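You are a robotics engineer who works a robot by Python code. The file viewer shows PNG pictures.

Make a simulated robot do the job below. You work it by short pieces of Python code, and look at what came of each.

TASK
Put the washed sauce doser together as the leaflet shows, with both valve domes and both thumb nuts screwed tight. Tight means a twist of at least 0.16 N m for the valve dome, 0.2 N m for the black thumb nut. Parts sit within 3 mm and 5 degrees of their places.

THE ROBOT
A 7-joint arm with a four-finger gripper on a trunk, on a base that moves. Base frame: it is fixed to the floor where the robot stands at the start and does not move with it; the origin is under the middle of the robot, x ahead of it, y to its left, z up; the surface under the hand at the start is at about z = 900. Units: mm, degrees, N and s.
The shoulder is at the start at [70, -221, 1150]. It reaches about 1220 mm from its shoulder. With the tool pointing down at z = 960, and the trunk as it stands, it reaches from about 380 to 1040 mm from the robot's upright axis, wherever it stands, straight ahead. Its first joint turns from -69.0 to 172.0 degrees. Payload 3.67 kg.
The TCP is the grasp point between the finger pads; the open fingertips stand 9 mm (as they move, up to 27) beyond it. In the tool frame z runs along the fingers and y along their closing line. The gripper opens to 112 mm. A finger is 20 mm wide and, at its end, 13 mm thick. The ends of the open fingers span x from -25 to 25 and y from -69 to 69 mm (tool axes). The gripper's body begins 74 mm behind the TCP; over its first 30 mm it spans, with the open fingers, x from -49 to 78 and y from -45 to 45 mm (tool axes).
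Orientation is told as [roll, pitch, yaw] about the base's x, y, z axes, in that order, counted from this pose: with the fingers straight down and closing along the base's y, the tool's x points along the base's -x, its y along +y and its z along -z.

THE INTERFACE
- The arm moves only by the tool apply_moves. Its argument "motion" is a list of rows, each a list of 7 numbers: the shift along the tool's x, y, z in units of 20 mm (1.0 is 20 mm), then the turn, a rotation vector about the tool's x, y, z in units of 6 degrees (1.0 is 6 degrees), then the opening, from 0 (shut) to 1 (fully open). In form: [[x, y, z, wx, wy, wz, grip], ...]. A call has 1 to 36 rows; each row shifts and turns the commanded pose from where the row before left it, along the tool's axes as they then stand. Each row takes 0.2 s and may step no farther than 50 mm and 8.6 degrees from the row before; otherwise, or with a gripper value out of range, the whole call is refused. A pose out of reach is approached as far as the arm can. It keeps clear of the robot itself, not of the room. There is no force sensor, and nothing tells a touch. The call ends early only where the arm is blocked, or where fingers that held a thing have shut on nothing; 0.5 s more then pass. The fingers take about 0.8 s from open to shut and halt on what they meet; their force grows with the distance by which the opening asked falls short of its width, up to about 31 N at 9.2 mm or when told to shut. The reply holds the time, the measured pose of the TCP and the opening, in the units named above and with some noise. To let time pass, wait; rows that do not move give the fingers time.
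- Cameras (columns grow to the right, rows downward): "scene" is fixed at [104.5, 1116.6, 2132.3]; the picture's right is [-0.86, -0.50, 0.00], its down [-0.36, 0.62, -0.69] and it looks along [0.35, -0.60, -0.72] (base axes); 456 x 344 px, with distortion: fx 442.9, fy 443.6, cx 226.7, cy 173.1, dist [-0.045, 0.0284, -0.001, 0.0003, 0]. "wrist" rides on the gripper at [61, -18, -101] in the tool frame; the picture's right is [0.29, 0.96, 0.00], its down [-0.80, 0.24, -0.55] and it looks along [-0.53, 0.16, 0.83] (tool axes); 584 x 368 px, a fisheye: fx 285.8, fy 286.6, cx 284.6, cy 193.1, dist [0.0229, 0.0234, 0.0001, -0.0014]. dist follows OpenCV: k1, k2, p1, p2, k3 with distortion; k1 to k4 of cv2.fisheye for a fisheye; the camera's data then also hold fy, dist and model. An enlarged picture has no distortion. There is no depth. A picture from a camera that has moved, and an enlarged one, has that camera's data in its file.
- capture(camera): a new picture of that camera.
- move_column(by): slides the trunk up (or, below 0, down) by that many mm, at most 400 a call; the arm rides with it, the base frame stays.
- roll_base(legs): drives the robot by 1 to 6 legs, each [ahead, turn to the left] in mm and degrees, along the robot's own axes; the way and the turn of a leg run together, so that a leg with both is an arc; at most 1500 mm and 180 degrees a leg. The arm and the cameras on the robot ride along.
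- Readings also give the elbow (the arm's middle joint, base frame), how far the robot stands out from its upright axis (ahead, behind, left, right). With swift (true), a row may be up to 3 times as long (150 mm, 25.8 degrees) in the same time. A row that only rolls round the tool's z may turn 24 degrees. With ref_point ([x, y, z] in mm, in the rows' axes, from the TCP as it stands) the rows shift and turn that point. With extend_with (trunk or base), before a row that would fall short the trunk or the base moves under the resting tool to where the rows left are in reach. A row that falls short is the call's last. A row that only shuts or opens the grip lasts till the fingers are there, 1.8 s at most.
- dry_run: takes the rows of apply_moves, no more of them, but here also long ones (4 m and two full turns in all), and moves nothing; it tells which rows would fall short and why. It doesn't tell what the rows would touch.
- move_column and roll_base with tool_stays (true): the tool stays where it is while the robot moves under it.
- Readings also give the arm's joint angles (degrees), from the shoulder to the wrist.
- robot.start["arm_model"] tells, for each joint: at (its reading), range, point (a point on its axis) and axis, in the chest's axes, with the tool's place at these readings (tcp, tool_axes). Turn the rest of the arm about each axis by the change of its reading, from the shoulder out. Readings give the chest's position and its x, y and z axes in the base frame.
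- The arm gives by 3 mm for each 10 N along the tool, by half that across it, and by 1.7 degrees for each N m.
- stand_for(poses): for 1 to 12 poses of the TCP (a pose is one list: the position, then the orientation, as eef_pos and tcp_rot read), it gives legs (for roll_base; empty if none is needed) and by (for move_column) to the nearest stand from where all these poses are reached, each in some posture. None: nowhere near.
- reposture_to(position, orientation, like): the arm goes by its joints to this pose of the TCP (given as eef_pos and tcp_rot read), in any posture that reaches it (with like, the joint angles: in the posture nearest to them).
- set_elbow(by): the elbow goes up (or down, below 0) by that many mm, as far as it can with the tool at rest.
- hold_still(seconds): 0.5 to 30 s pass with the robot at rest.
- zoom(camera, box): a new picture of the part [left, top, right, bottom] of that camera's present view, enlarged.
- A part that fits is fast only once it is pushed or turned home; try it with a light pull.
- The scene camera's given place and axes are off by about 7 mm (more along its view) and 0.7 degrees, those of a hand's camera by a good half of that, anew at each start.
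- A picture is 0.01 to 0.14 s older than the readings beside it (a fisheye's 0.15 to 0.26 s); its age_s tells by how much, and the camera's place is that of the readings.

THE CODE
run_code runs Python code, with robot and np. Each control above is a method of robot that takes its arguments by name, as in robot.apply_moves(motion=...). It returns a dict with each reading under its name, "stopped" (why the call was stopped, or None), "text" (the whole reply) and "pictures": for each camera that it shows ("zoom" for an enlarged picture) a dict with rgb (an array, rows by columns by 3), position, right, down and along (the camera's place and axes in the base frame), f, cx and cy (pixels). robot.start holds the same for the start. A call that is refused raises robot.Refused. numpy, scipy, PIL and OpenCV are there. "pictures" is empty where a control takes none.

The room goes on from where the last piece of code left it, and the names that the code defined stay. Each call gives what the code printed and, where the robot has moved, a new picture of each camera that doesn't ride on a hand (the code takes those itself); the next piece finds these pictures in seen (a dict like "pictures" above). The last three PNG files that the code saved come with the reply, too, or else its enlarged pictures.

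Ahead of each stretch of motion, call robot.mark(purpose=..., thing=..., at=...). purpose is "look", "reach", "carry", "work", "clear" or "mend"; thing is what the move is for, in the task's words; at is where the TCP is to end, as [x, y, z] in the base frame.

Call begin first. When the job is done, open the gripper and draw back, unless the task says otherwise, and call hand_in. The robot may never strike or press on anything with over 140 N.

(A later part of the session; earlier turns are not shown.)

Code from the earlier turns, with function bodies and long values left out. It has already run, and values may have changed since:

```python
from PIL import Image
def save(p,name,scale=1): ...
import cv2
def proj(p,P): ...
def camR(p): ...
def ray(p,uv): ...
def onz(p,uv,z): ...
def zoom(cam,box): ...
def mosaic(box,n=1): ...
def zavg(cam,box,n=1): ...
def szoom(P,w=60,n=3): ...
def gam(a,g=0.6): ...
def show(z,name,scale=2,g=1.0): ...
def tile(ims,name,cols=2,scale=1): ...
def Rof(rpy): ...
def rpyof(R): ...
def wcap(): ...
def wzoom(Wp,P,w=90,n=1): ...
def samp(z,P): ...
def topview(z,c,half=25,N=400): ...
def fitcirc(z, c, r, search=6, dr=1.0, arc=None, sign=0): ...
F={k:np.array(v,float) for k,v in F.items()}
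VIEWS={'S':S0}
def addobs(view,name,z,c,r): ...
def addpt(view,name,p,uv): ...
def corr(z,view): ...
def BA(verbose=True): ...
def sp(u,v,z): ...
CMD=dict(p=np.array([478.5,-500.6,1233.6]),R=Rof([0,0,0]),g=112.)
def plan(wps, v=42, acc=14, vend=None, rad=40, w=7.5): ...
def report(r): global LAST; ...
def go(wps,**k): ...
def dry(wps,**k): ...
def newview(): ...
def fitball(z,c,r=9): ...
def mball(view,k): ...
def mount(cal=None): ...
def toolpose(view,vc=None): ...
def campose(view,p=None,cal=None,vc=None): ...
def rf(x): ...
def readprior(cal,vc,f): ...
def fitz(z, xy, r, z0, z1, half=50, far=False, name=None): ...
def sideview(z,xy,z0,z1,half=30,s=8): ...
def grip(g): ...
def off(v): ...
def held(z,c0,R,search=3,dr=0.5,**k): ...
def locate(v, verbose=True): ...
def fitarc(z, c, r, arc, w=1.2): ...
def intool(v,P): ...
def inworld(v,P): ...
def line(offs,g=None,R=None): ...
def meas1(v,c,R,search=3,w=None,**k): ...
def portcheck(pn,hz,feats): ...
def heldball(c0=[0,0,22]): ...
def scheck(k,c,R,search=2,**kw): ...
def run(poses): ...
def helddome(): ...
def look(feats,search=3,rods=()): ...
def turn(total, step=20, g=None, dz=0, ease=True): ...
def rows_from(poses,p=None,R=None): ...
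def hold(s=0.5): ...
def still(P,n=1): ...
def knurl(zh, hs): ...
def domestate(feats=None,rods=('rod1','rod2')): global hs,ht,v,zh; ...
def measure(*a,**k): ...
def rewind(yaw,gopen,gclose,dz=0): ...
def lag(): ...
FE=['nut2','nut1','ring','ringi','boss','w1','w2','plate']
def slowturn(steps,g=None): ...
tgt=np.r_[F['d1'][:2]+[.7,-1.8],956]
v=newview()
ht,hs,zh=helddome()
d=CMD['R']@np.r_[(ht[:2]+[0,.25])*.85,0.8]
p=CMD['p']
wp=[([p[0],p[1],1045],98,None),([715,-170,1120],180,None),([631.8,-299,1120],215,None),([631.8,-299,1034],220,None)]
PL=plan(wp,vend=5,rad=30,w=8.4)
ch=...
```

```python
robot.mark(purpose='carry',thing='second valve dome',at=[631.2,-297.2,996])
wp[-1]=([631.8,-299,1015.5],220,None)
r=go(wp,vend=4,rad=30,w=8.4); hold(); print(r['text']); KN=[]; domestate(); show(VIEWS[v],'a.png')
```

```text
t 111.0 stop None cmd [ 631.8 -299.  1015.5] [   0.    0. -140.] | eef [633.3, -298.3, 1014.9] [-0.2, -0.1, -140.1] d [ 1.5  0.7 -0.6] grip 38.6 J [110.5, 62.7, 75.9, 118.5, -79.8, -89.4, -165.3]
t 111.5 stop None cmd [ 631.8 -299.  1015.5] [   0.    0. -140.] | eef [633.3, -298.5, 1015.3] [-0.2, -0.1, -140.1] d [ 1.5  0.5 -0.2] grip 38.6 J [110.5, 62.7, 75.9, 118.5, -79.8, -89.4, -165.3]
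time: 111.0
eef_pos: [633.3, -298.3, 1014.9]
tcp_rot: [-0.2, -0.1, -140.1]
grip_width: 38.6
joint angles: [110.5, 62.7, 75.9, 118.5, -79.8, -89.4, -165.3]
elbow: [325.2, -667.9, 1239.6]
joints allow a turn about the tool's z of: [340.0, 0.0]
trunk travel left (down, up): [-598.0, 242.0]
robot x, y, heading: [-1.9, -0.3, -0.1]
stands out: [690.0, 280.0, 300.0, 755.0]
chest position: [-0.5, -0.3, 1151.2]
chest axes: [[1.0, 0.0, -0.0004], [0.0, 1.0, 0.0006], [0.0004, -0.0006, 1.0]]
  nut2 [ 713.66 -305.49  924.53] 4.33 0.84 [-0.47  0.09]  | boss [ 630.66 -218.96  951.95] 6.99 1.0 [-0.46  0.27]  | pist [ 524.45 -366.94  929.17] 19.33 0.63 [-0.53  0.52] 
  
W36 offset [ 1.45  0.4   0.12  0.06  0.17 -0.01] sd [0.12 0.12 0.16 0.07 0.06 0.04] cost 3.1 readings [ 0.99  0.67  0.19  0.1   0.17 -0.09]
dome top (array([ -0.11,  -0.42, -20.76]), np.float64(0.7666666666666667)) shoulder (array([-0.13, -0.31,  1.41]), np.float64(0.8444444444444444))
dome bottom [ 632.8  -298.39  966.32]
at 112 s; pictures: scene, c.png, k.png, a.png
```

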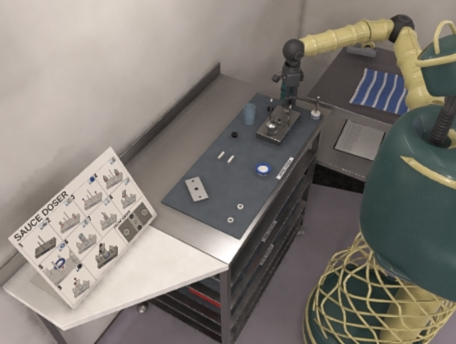

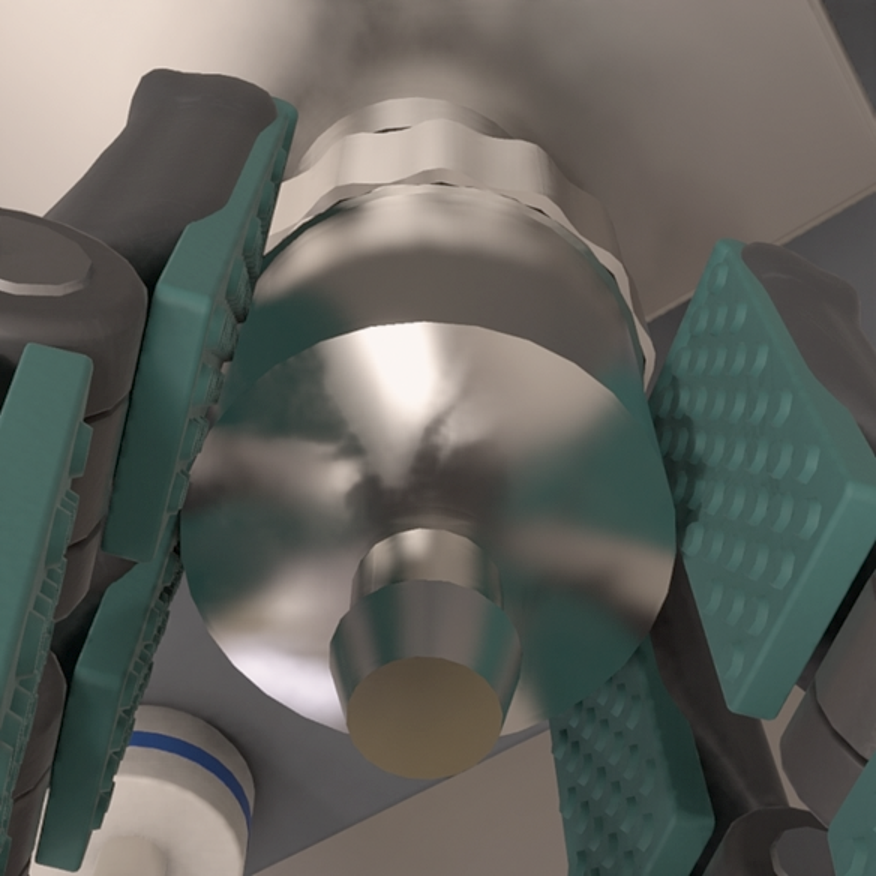

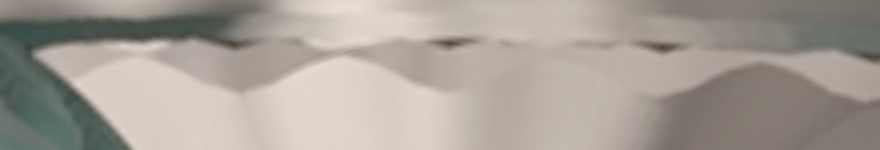

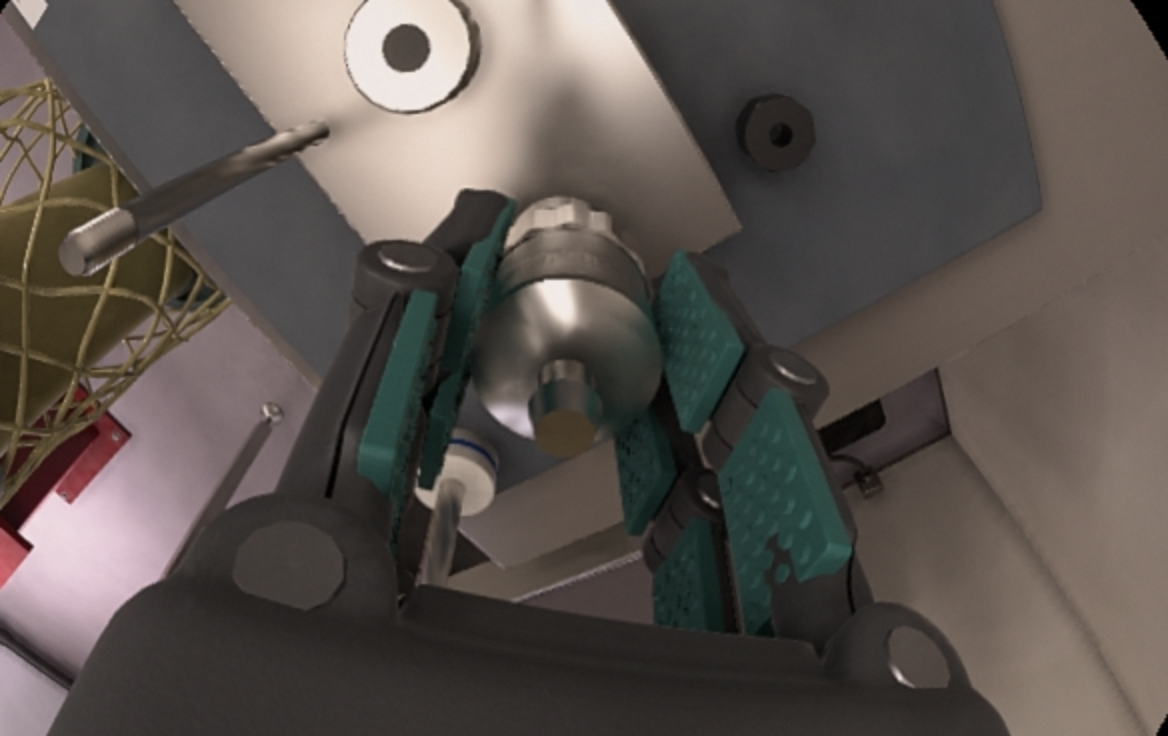

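```python
FE2=['nut2','boss','pist','tube','tubei','nut1','ptop']
d=F['p2'][:3]+[0,0,2.5]-inworld(v,hs+[0,0,47.9])
r=run(line([[d[0],d[1],d[2]*k] for k in (.15,.45,.75,.92,1)])); hold(); domestate(FE2)
d=F['p2'][:3]+[0,0,-4.3-3]-inworld(v,hs+[0,0,47.9]); print(d)
if np.hypot(*d[:2])<1.6:
    r=run(line([[d[0]*.8,d[1]*.8,d[2]*k] for k in (.1,.25,.4,.55,.7,.85,1)])); hold(); domestate(FE2)
```

```text
t 112.9 stop None cmd [ 630.19 -297.8  1002.41] [   0.    0. -140.] | eef [631.8, -296.6, 1003.0] [-0.1, -0.1, -140.1] d [1.61 1.2  0.59] grip 38.6 J [110.0, 62.8, 75.1, 119.2, -80.6, -88.4, -164.9]
t 113.4 stop None cmd [ 630.19 -297.8  1002.41] [   0.    0. -140.] | eef [631.7, -296.7, 1003.1] [-0.2, -0.1, -140.1] d [1.51 1.1  0.69] grip 38.6 J [110.0, 62.9, 75.1, 119.2, -80.6, -88.4, -164.9]
  nut2 [ 713.92 -304.8   924.53] 4.32 0.87 [-0.21  0.77]  | boss [ 631.09 -218.44  951.95] 6.97 1.0 [-0.03  0.79]  | pist [ 525.07 -366.11  929.17] 19.29 0.71 [0.08 1.35] 
  
W37 offset [ 0.14  0.54  1.16  0.05  0.17 -0.02] sd [0.11 0.11 0.15 0.07 0.06 0.04] cost 4.0 readings [-0.06  1.42  0.98  0.1   0.16 -0.11]
dome top (array([ -0.16,  -0.43, -20.68]), np.float64(0.8666666666666667)) shoulder (array([-0.13, -0.31,  1.42]), np.float64(0.7888888888888889))
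dome bottom [ 629.88 -297.07  954.26]
[  1.31  -0.12 -10.82]
t 115.1 stop None cmd [ 631.24 -297.89  991.59] [   0.    0. -140.] | eef [630.6, -297.2, 995.8] [-0.1, -0.1, -140.1] d [-0.64  0.69  4.21] grip 38.6 J [108.7, 62.9, 75.8, 119.1, -81.4, -88.2, -164.9]
t 115.6 stop None cmd [ 631.24 -297.89  991.59] [   0.    0. -140.] | eef [630.6, -297.2, 995.8] [-0.1, -0.1, -140.1] d [-0.64  0.69  4.21] grip 38.6 J [108.7, 62.9, 75.8, 119.1, -81.4, -88.2, -164.9]
  nut2 [ 713.5  -304.78  924.53] 4.32 0.86 [-0.64  0.79]  | boss [ 630.55 -218.54  951.95] 6.97 1.0 [-0.57  0.68]  | pist [ 524.68 -366.42  929.17] 19.31 0.69 [-0.31  1.05] 
  
W38 offset [ 0.11  0.54  4.19 -0.02  0.18 -0.04] sd [0.1  0.1  0.15 0.07 0.06 0.04] cost 5.8 readings [-0.53  1.32  4.28  0.02  0.19 -0.06]
dome top (array([ -0.15,  -0.26, -20.58]), np.float64(0.8888888888888888)) shoulder (array([-0.13, -0.24,  1.49]), np.float64(0.8111111111111111))
dome bottom [ 630.95 -297.27  946.39]
at 116 s; pictures: scene, b.png, c.png, k.png
```

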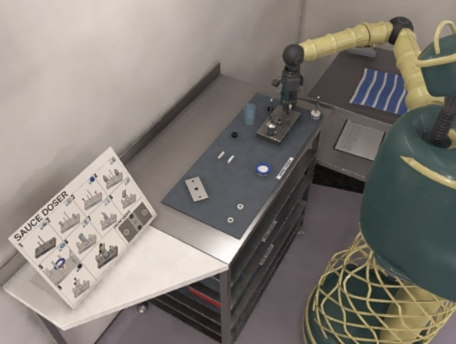

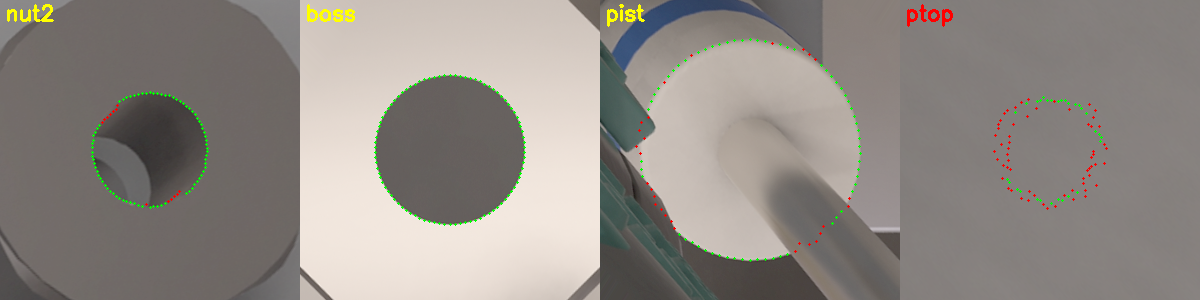

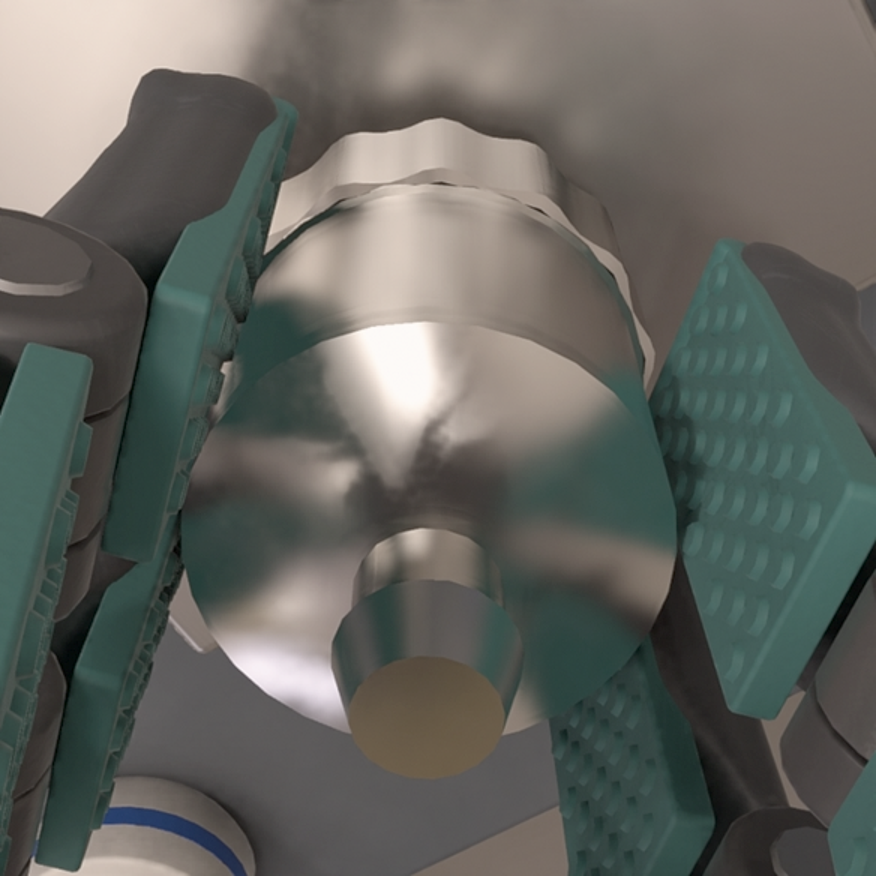

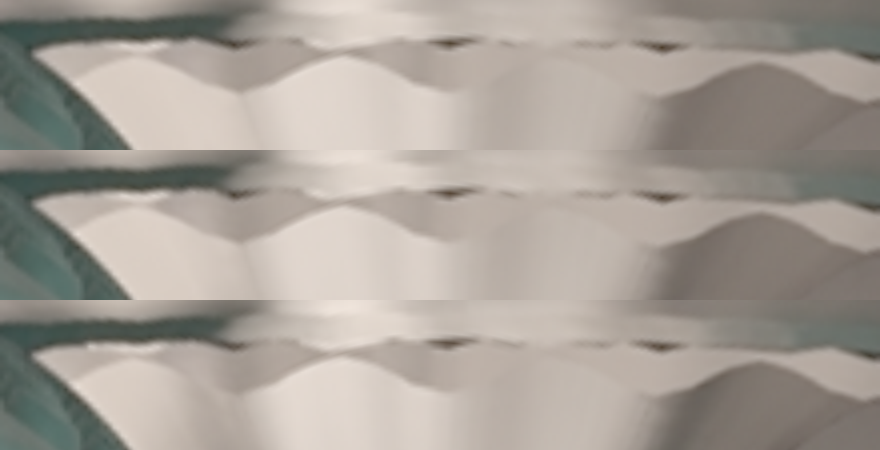

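```python
robot.mark(purpose='work',thing='second valve dome',at=[631.2,-297.2,988])
def okrows(P): 
    t=robot.dry_run(motion=rows_from(P))['text']; return t.startswith('every'),t
for T in (370,355,340,325):
    ok,t=okrows(turn(T,20)); print(T,t)
    if ok: break
r=run(turn(T,20)); TOT=T; hold(); domestate(FE2); print(r['text'])
```

```text
370 every row is in reach
t 123.0 stop None cmd [ 631.24 -297.89  991.59] [   0.    0. -150.] | eef [631.8, -295.5, 990.7] [-0.3, 0.3, -150.0] d [ 0.56  2.39 -0.89] grip 38.6 J [153.0, 21.4, 5.1, 119.3, -34.6, -38.8, 172.9]
t 123.5 stop None cmd [ 631.24 -297.89  991.59] [   0.    0. -150.] | eef [631.8, -295.5, 990.7] [-0.3, 0.3, -150.0] d [ 0.56  2.39 -0.89] grip 38.6 J [153.0, 21.3, 5.1, 119.3, -34.6, -38.8, 173.0]
  nut2 [ 714.41 -304.23  924.53] 4.32 0.89 [0.28 1.34]  | boss [ 631.47 -217.76  951.95] 6.97 1.0 [0.35 1.47]  | pist [ 525.33 -365.62  929.17] 19.3 0.7 [0.35 1.85] 
  
W39 offset [ 0.41  0.8  -1.5   0.37 -0.03  0.07] sd [0.1  0.1  0.14 0.07 0.06 0.04] cost 9.1 readings [ 0.69  2.39 -1.66  0.47 -0.07  0.  ]
dome top (array([ -0.15,  -0.54, -24.07]), np.float64(0.8888888888888888)) shoulder (array([-0.44, -0.32, -1.86]), np.float64(0.7555555555555555))
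dome bottom [ 631.14 -296.74  944.05]
time: 123.0
eef_pos: [631.8, -295.5, 990.7]
tcp_rot: [-0.3, 0.3, -150.0]
grip_width: 38.6
joint angles: [153.0, 21.4, 5.1, 119.3, -34.6, -38.8, 172.9]
elbow: [322.6, -409.6, 1566.3]
joints allow a turn about the tool's z of: [60.0, -360.0]
trunk travel left (down, up): [-598.0, 242.0]
robot x, y, heading: [-2.0, -0.3, -0.1]
stands out: [700.0, 280.0, 300.0, 489.0]
chest position: [0.7, 1.0, 1149.1]
chest axes: [[1.0, -0.0001, -0.001], [0.0001, 1.0, -0.0006], [0.001, 0.0006, 1.0]]
at 124 s; pictures: scene, b.png, c.png, k.png
```

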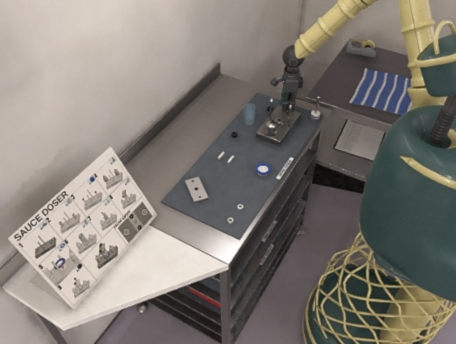

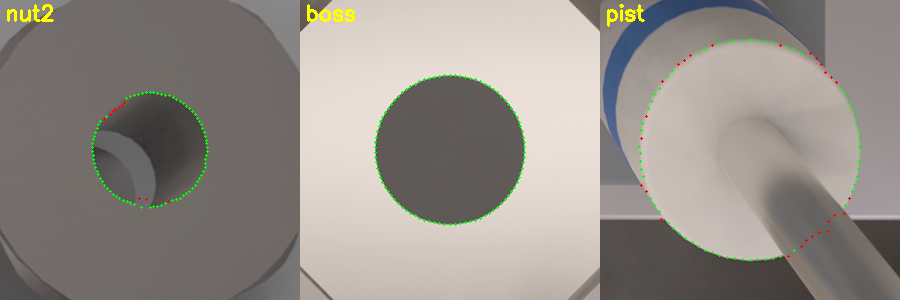

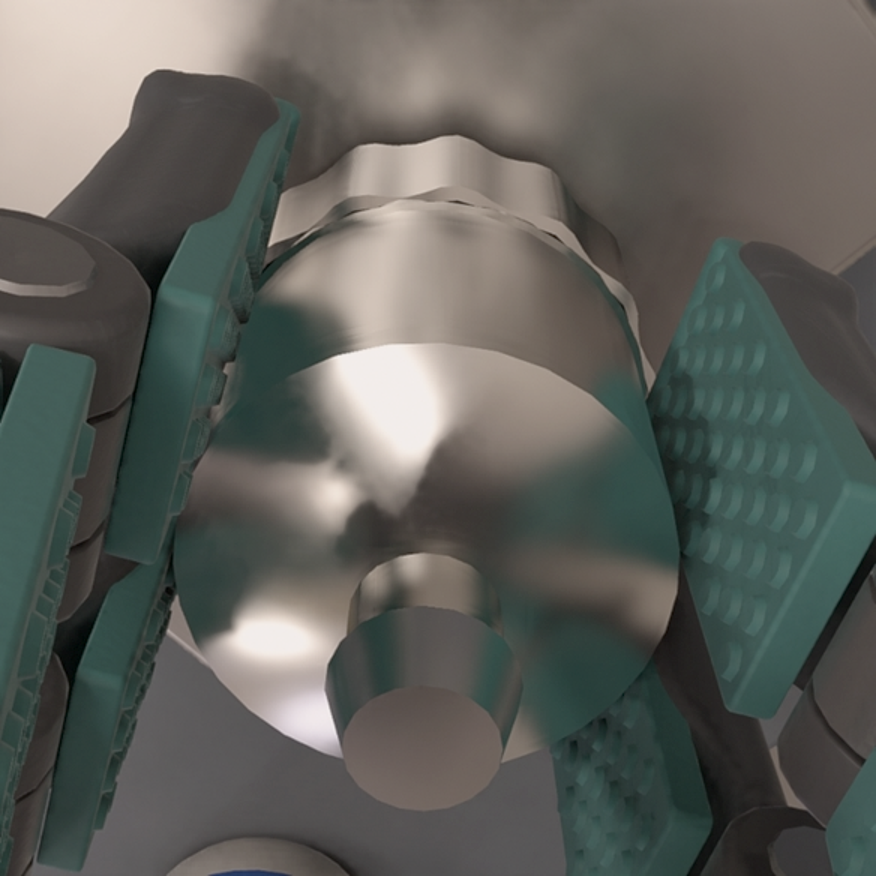

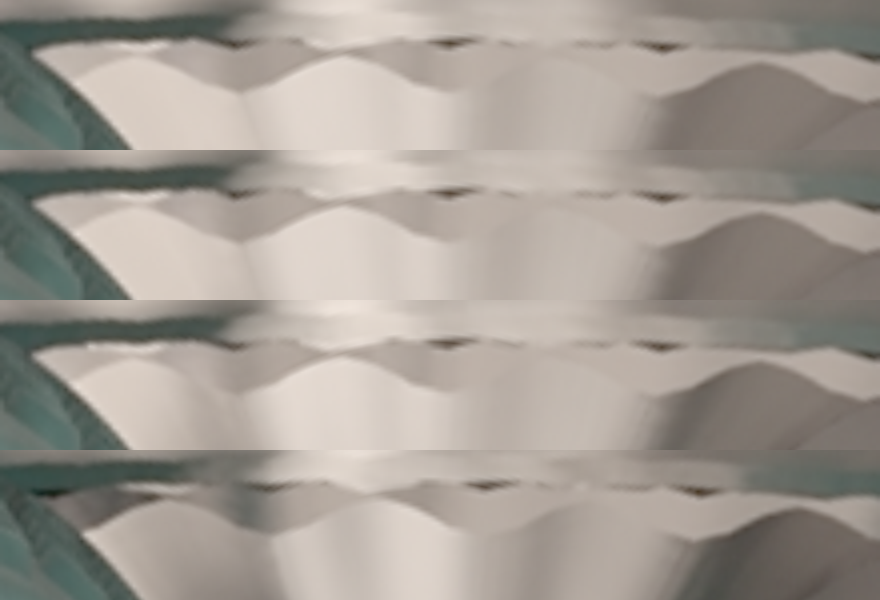

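```python
for k in range(2):
    rewind(150,54,33); 
    r=run(turn(250,18,dz=-1.75))
hold(); KN=[]; domestate(FE2); print(r['text'])
```

```text
t 128.0 stop None cmd [ 631.24 -297.89  991.59] [  0.   0. 150.] | eef [631.3, -295.8, 994.1] [0.1, -0.2, 150.1] d [0.06 2.09 2.51] grip 38.6 J [133.7, 55.2, 43.8, 119.1, -72.7, -72.3, -98.8]
t 131.5 stop None cmd [ 631.24 -297.89  989.84] [   0.    0. -100.] | eef [631.5, -296.4, 991.8] [0.0, 0.2, -100.2] d [0.26 1.49 1.96] grip 38.5 J [151.4, 29.8, 11.7, 119.2, -47.4, -45.3, 134.0]
t 135.4 stop None cmd [ 631.24 -297.89  989.84] [  0.   0. 150.] | eef [631.1, -296.6, 991.0] [0.0, 0.0, 150.2] d [-0.14  1.29  1.16] grip 38.5 J [133.7, 55.2, 43.6, 119.4, -73.0, -72.0, -98.7]
t 138.8 stop None cmd [ 631.24 -297.89  988.09] [   0.    0. -100.] | eef [632.4, -295.9, 988.5] [0.1, 0.1, -100.0] d [1.16 1.99 0.41] grip 38.5 J [151.0, 31.2, 12.7, 119.3, -49.4, -46.1, 135.3]
t 139.3 stop None cmd [ 631.24 -297.89  988.09] [   0.    0. -100.] | eef [632.4, -295.9, 988.5] [0.1, 0.1, -100.0] d [1.16 1.99 0.41] grip 38.5 J [151.0, 31.2, 12.7, 119.4, -49.4, -46.1, 135.3]
  nut2 [ 715.   -304.84  924.53] 4.33 0.91 [0.87 0.73]  | pist [ 525.41 -366.51  929.17] 19.36 0.62 [0.43 0.96] 
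  rod1 [ 672.82 -219.24 1047.74] 3.0 1.0 [-0.28 -0.05] 
W40 offset [-0.1   0.63  0.32  0.08 -0.03  0.07] sd [0.14 0.07 0.12 0.05 0.05 0.04] cost 5.0 readings [ 0.46  1.66  0.56  0.09 -0.1   0.04]
dome top (array([  0.17,  -0.25, -22.22]), np.float64(0.8777777777777778)) shoulder (array([ 0.06, -0.24, -0.13]), np.float64(0.7666666666666667))
dome bottom [ 630.94 -297.09  940.63]
time: 138.8
eef_pos: [632.4, -295.9, 988.5]
tcp_rot: [0.1, 0.1, -100.0]
grip_width: 38.5
joint angles: [151.0, 31.2, 12.7, 119.3, -49.4, -46.1, 135.3]
elbow: [319.4, -484.2, 1525.2]
joints allow a turn about the tool's z of: [110.0, -320.0]
trunk travel left (down, up): [-598.0, 242.0]
robot x, y, heading: [-1.9, -0.3, -0.1]
stands out: [701.0, 280.0, 300.0, 576.0]
chest position: [0.0, -0.2, 1148.9]
chest axes: [[1.0, -0.0001, -0.0001], [0.0001, 1.0, 0.0003], [0.0001, -0.0003, 1.0]]
at 139 s; pictures: scene, r.png, c.png, k.png
```

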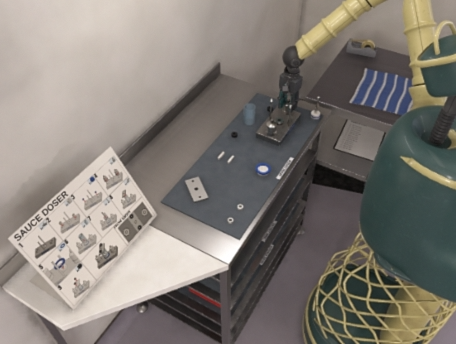

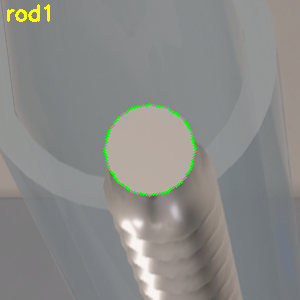

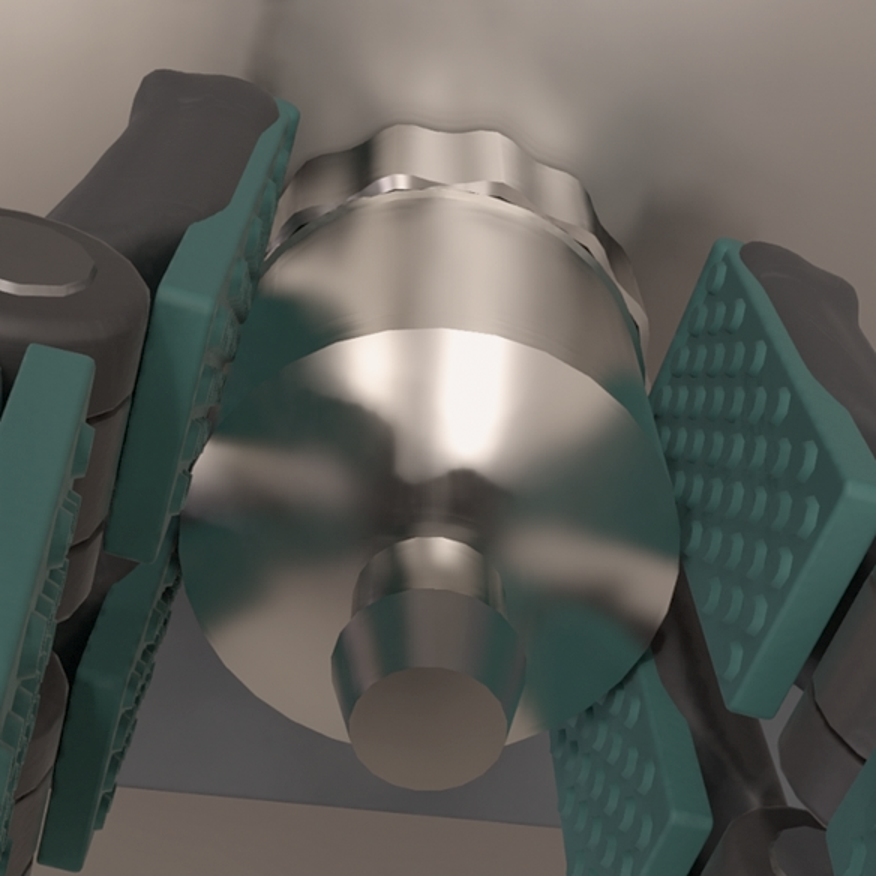

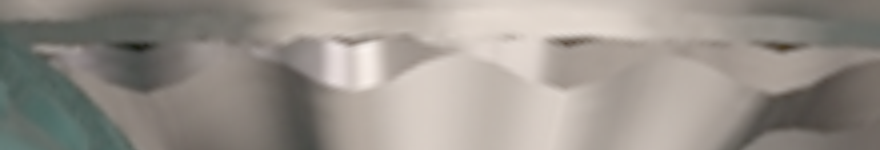

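```python
rewind(160,54,0); KN=[]
r=run(turn(205,18,dz=-1.5)); ht,hs,zh=helddome(); KN.append(knurl(zh,hs))
for k in range(4):
    r=run(slowturn([4,4,3,1.5,.5])); print('lag',lag()); ht,hs,zh=helddome(); KN.append(knurl(zh,hs))
    if lag()>.75: break
hold(); domestate(FE2)
```

```text
t 143.2 stop None cmd [ 631.24 -297.89  988.09] [  0.   0. 160.] | eef [632.8, -295.9, 988.2] [0.1, -0.1, 160.1] d [1.56 1.99 0.11] grip 38.6 J [132.4, 55.7, 45.1, 119.3, -73.6, -72.9, -108.2]
t 146.2 stop None cmd [ 631.24 -297.89  986.59] [  0.   0. -45.] | eef [630.5, -295.7, 988.4] [0.1, 0.0, -44.6] d [-0.74  2.19  1.81] grip 38.6 J [146.9, 41.2, 22.1, 119.5, -60.8, -55.2, 88.7]
dome top (array([ -0.53,  -0.17, -22.31]), np.float64(0.9222222222222223)) shoulder (array([-0.51, -0.19, -0.22]), np.float64(0.7666666666666667))
t 147.5 stop None cmd [ 631.24 -297.89  986.59] [  0.   0. -58.] | eef [630.8, -295.9, 988.7] [0.2, 0.2, -58.1] d [-0.44  1.99  2.11] grip 39.2 J [148.0, 39.2, 20.0, 119.4, -58.5, -53.3, 100.4]
lag -0.09999999999999432
dome top (array([ -0.46,  -0.47, -22.22]), np.float64(0.8333333333333334)) shoulder (array([-0.52, -0.43, -0.12]), np.float64(0.7777777777777778))
t 148.6 stop None cmd [ 631.24 -297.89  986.59] [  0.   0. -71.] | eef [630.8, -295.9, 988.8] [0.0, -0.1, -69.9] d [-0.44  1.99  2.21] grip 38.4 J [148.7, 37.4, 18.4, 119.5, -57.1, -51.6, 111.4]
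lag 1.0999999999999943
dome top (array([  0.21,  -0.16, -22.19]), np.float64(0.8777777777777778)) shoulder (array([ 0.04, -0.2 , -0.  ]), np.float64(0.8333333333333334))
t 149.1 stop None cmd [ 631.24 -297.89  986.59] [  0.   0. -71.] | eef [630.8, -295.9, 988.8] [0.0, -0.1, -70.0] d [-0.44  1.99  2.21] grip 38.4 J [148.6, 37.4, 18.4, 119.4, -57.0, -51.6, 111.4]
  boss [ 630.99 -218.01  951.95] 7.05 1.0 [-0.13  1.22]  | pist [ 523.63 -367.1   929.17] 19.46 0.82 [-1.35  0.36]  | tube [ 760.88 -192.71  987.45] 25.25 0.64 [2.05 1.24]  | ptop [ 523.07 -368.53 1015.7 ] 4.06 0.74 [-1.91 -1.06] 
  
W41 offset [-0.06  0.9   0.41 -0.15 -0.06  0.98] sd [0.08 0.08 0.08 0.06 0.04 0.03] cost 21.0 readings [-0.74  1.89  1.82 -0.08 -0.06  0.99]
dome top (array([ -0.16,  -0.21, -22.01]), np.float64(0.8444444444444444)) shoulder (array([-0.16, -0.22,  0.11]), np.float64(0.7444444444444445))
dome bottom [ 631.09 -297.34  939.  ]
at 149 s; pictures: scene, b.png, c.png, k.png
```

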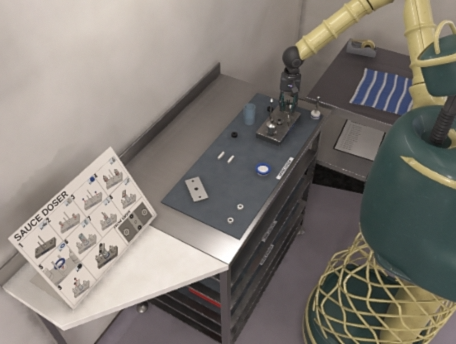

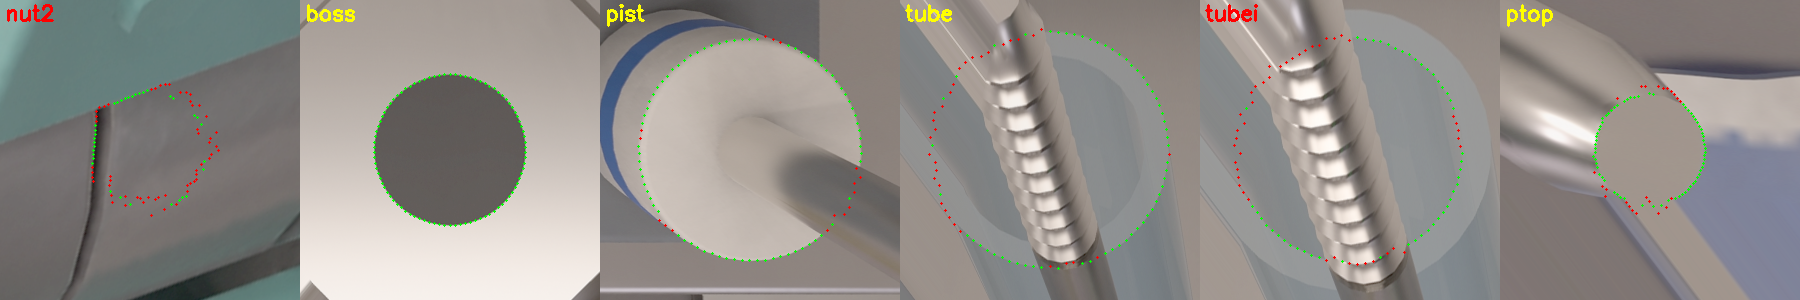

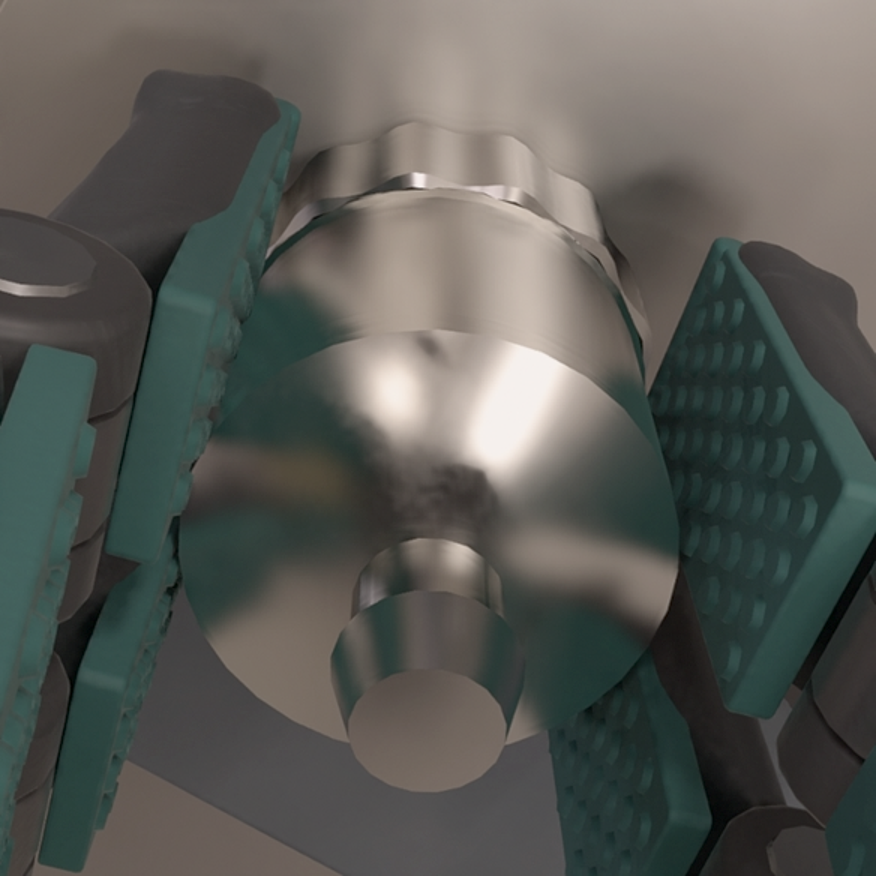

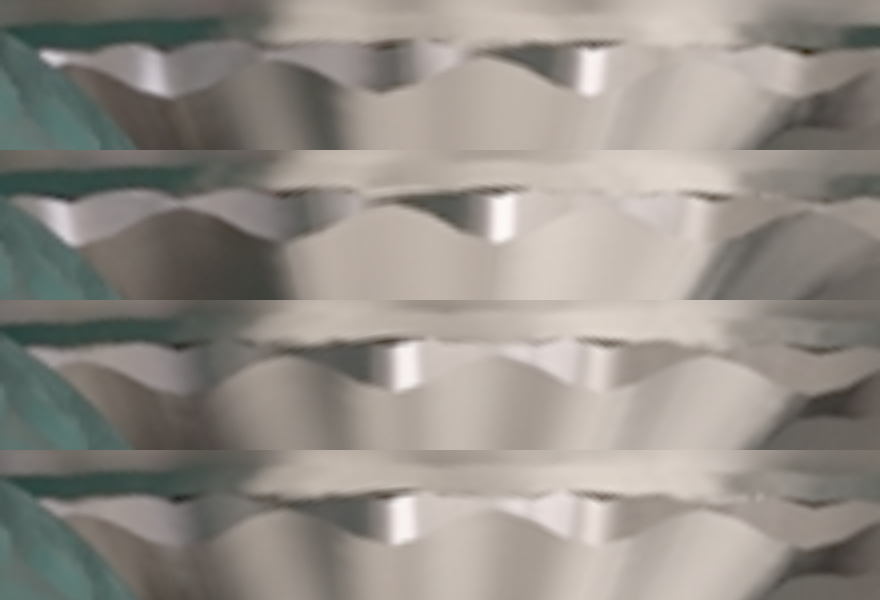

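```python
robot.mark(purpose='clear',thing='second valve dome',at=[631,-298,1100])
r=run(line([[0,0,0]],58))
tgt=np.r_[F['ring'][:2]+[.7,-1.6],943]
robot.mark(purpose='reach',thing='blue ring',at=tgt.tolist())
p=CMD['p']; r=go([([p[0],p[1],1102],-66,58),([610,-140,1102],-25,66),(np.r_[tgt[:2],1030],0,74),(tgt,0,74)],vend=6,rad=35,w=8.4); hold()
v=look(['ring','ringi','w1','w2','plate','nut1','ph1','ph2'],4)
def heldring(z0=21):
    zh=zavg('wrist',[200,75,370,245],3); show(zh,'c.png',1.5,0.7); a=held(zh,[0,0,z0],27.98,4); b=held(zh,a[0],19.85,1.5); print('ring',a[:2],b[:2]); return (a[0]+b[0])/2,zh
hr,zh=heldring()
ZG=corr(szoom(CMD['p']+[10,-15,70],76,5),'S'); p_,R_=toolpose(v)
im=cv2.resize(gam(ZG['rgb'],.55),None,fx=3,fy=3,interpolation=cv2.INTER_CUBIC)
def box(im,z,x0,x1,y0,y1,zz,col,s=3):
    q=proj(z,[p_+R_@np.array(c) for c in ([x0,y0,zz],[x1,y0,zz],[x1,y1,zz],[x0,y1,zz])]); cv2.polylines(im,[np.int32((q+.5)*s)],True,col,1)
box(im,ZG,-30,30,-45,45,-84,(255,0,0)); box(im,ZG,-49,-30,-20,20,-84,(0,255,0)); box(im,ZG,-49,-30,-20,20,-104,(255,255,0))
Image.fromarray(im).save('s.png')
```

```text
t 149.9 stop None cmd [ 631.24 -297.89  986.59] [  0.   0. -71.] | eef [630.6, -295.9, 987.2] [0.0, -0.1, -71.0] d [-0.64  1.99  0.61] grip 57.9 J [148.8, 37.2, 18.2, 119.4, -56.8, -51.4, 112.2]
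t 153.8 stop None cmd [573.82  37.11 943.  ] [0. 0. 0.] | eef [573.7, 37.4, 943.6] [-0.2, 0.1, -0.1] d [-0.12  0.29  0.6 ] grip 73.9 J [132.5, 12.7, 45.7, 119.6, -59.6, -47.3, 77.9]
t 154.3 stop None cmd [573.82  37.11 943.  ] [0. 0. 0.] | eef [572.3, 38.7, 942.3] [-0.1, 0.0, -0.1] d [-1.52  1.59 -0.7 ] grip 73.9 J [132.5, 12.7, 45.7, 119.7, -59.6, -47.2, 78.0]
  ring [572.98  39.59 922.71] 27.86 0.94 [-0.14  0.87]  | ringi [573.    39.58 922.71] 19.78 0.96 [-0.12  0.87]  | w1 [560.94 240.81 915.86] 9.98 1.0 [0.08 0.07]  | w2 [560.98 310.52 915.86] 9.99 1.0 [0.26 0.03] 
W42 offset [-1.07  0.33 -0.3  -0.14 -0.01 -0.06] sd [0.1  0.07 0.17 0.04 0.07 0.03] cost 3.5 readings [-1.03  1.36 -0.83 -0.16 -0.01 -0.12]
ring (array([-0.37,  1.35, 20.02]), np.float64(0.9444444444444444)) (array([-0.36,  1.32, 19.99]), np.float64(0.9222222222222223))
at 154 s; pictures: scene, b.png, c.png, s.png
```

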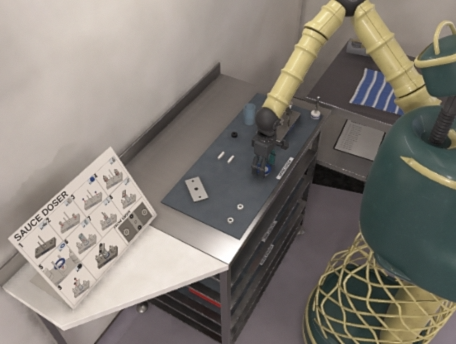

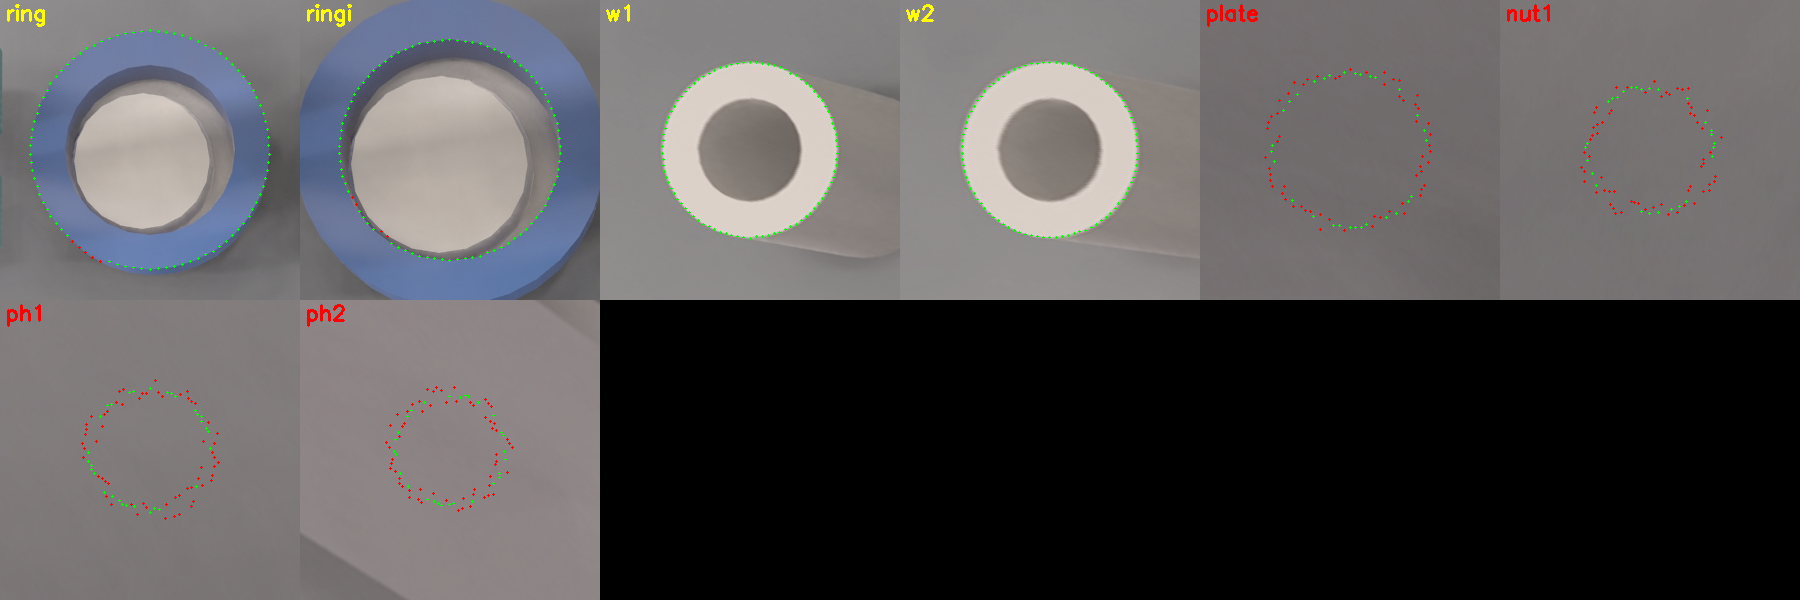

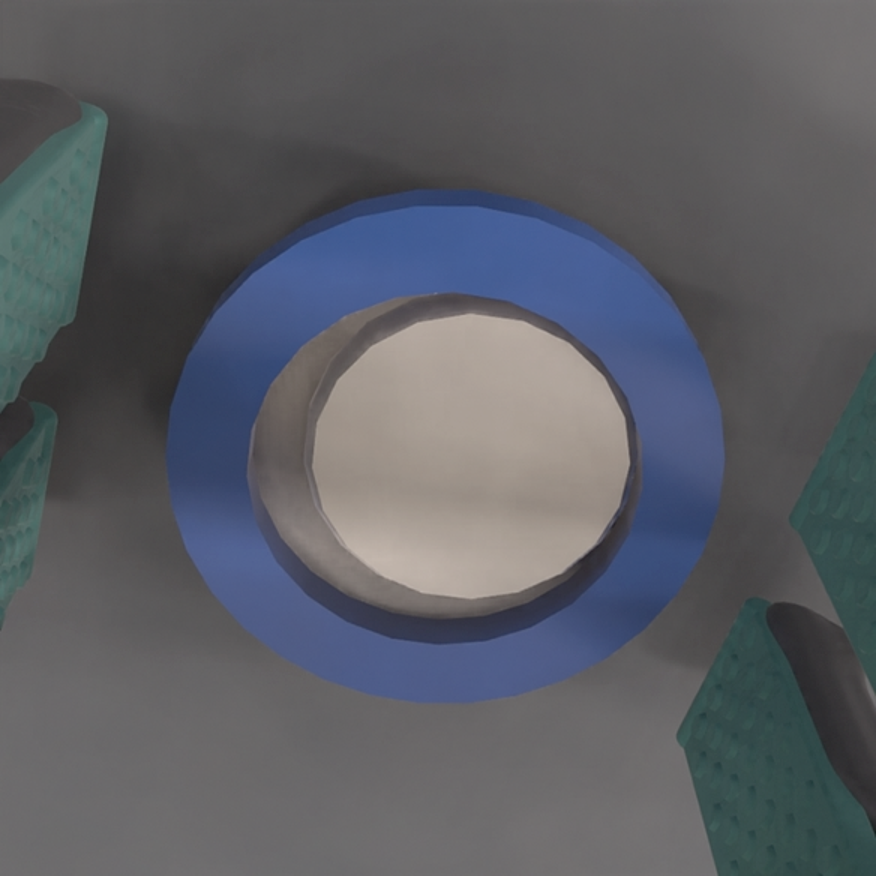

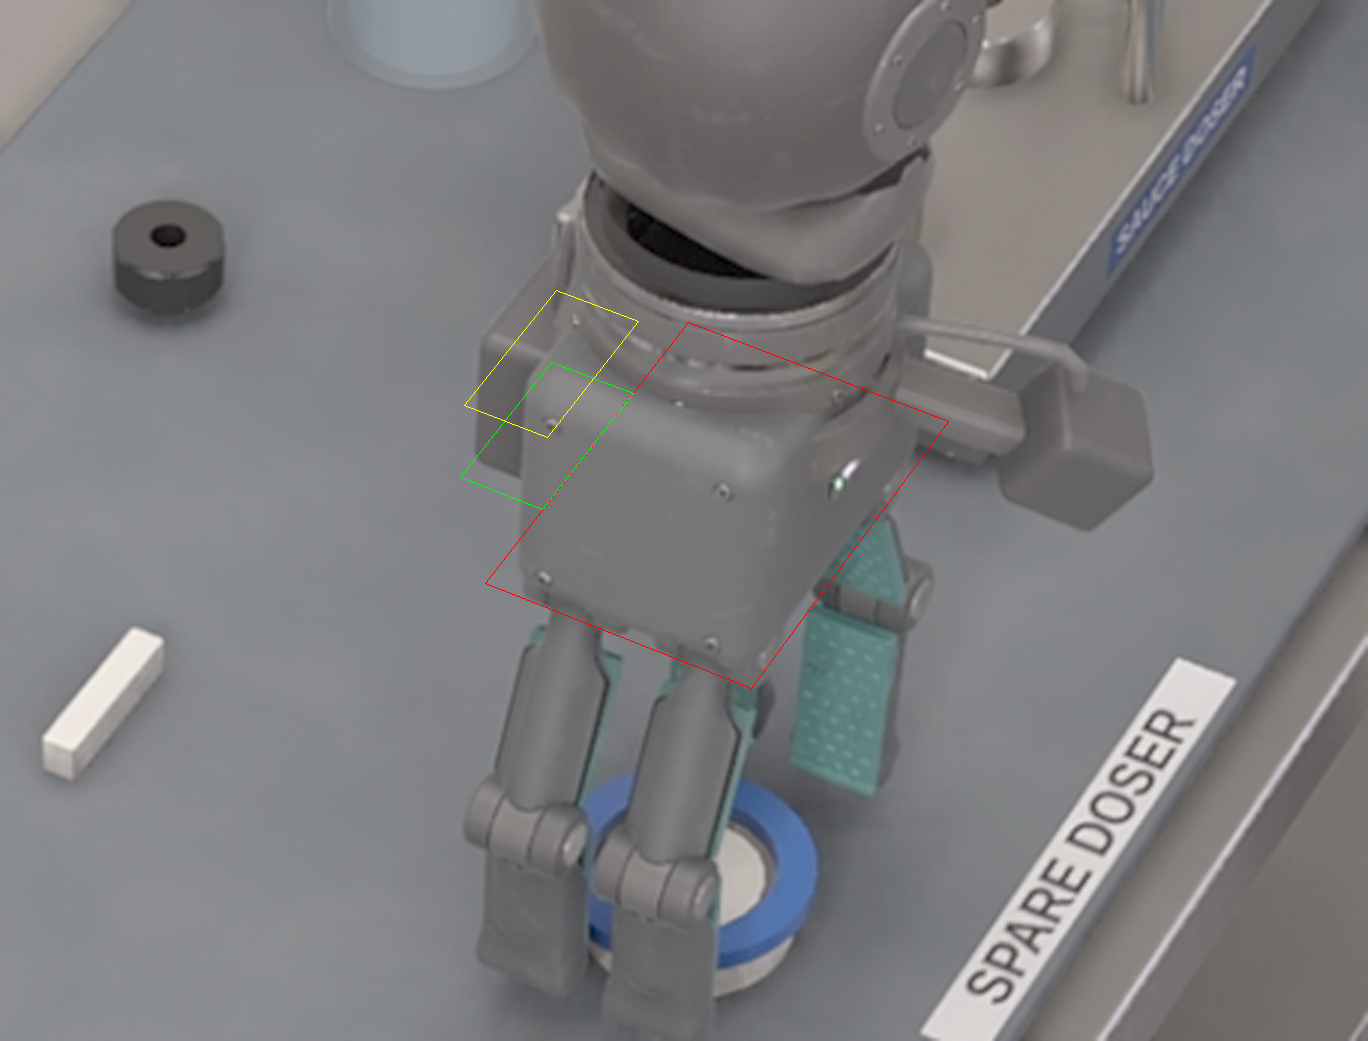

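```python
d=np.array([.4,1.4,.8])
r=run(line([d],64)+line([d],49)); hold(); hr,zh=heldring()
```

```text
t 155.0 stop None cmd [574.22  38.51 943.8 ] [0. 0. 0.] | eef [574.5, 40.6, 943.2] [-0.1, 0.0, -0.1] d [ 0.28  2.09 -0.6 ] grip 54.1 J [132.5, 12.6, 45.9, 119.4, -59.4, -47.4, 77.8]
t 155.5 stop None cmd [574.22  38.51 943.8 ] [0. 0. 0.] | eef [574.5, 40.6, 943.1] [-0.1, 0.0, -0.1] d [ 0.28  2.09 -0.7 ] grip 54.1 J [132.5, 12.6, 45.9, 119.4, -59.4, -47.3, 77.8]
ring (array([ 1.4 , -0.19, 19.8 ]), np.float64(0.4888888888888889)) (array([ 1.32, -0.31, 19.89]), np.float64(0.7777777777777778))
at 156 s; pictures: scene, c.png
```

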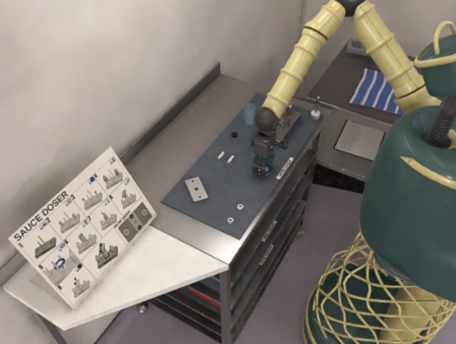

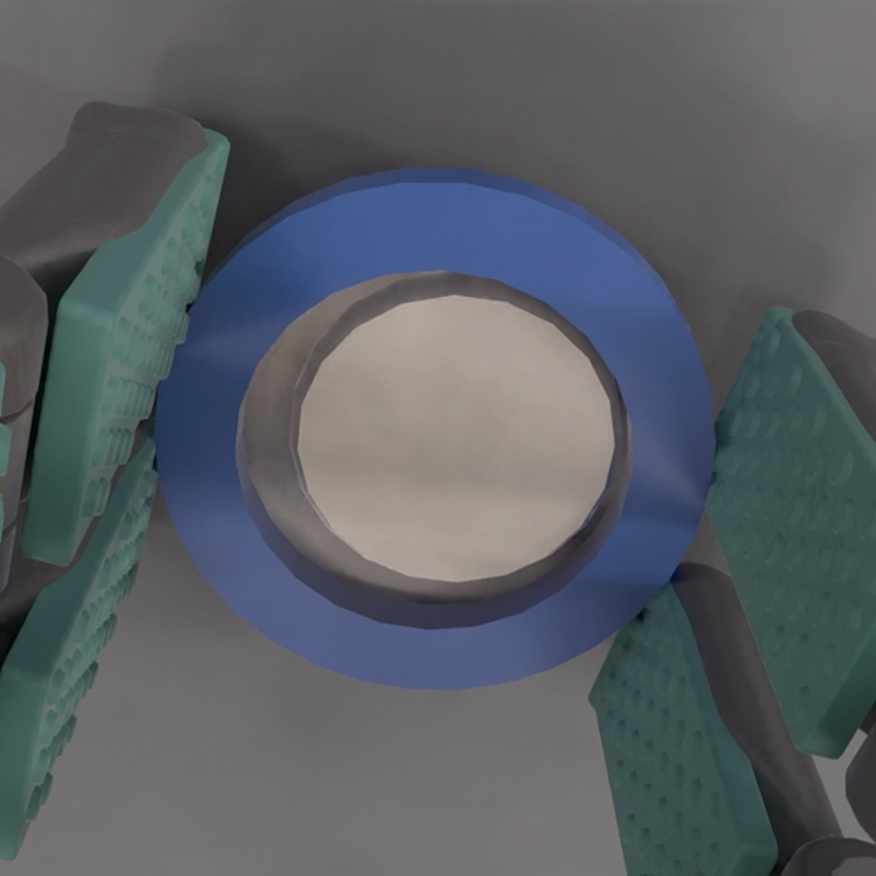

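```python
robot.mark(purpose='carry',thing='blue ring',at=[632.4,-219.2,966])
B=F['boss'][:2]; xy=B+[1.35+.3,.25-1.2]
p=CMD['p']; r=go([([p[0],p[1],1010],0,None),([xy[0],-70,1056],0,None),(np.r_[xy,1056],0,None),(np.r_[xy,982],0,None)],vend=4,rad=22); hold()
F['dA']=np.r_[631.0,-141.25,1009.05,5.49];F['dB']=np.r_[631.05,-297.2,1009.0,5.49]
v=look(['boss','nut1','nut2','tube','tubei','plate','pist'],3,rods=['rod1','rod2']); hr,zh=heldring(20); print(inworld(v,hr),F['boss'],intool(v,F['boss']))
show(VIEWS[v],'a.png'); show(szoom([650,-219,1030],70,5),'s.png',2.5,0.55)
```

```text
t 159.0 stop None cmd [ 632.77 -220.18  982.  ] [0. 0. 0.] | eef [632.4, -220.0, 983.2] [-0.1, 0.0, -0.1] d [-0.37  0.18  1.2 ] grip 54.1 J [138.5, 40.5, 35.1, 120.0, -65.1, -59.4, 55.0]
t 159.5 stop None cmd [ 632.77 -220.18  982.  ] [0. 0. 0.] | eef [632.5, -219.9, 983.7] [-0.1, 0.0, -0.1] d [-0.27  0.28  1.7 ] grip 54.1 J [138.6, 40.5, 35.1, 119.9, -65.1, -59.4, 55.0]
  boss [ 631.12 -219.31  951.95] 7.0 1.0 [-0.   -0.09]  | plate [740.85 251.16 917.58] 7.1 0.7 [0.68 0.55] 
  rod2 [ 589.28 -218.96 1047.74] 3.04 0.92 [0.13 0.3 ] 
W43 offset [-0.66 -0.09  0.63 -0.11  0.01 -0.02] sd [0.11 0.1  0.19 0.03 0.05 0.03] cost 1.8 readings [-0.88 -0.2   1.17 -0.15  0.04 -0.1 ]
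ring (array([ 1.38, -0.08, 19.8 ]), np.float64(0.5666666666666667)) (array([ 1.12, -0.19, 20.16]), np.float64(0.7333333333333333))
[ 630.86 -220.44  962.65] [ 631.12 -219.23  951.95    6.97] [ 0.99  1.09 30.67]
at 160 s; pictures: scene, c.png, a.png, s.png
```

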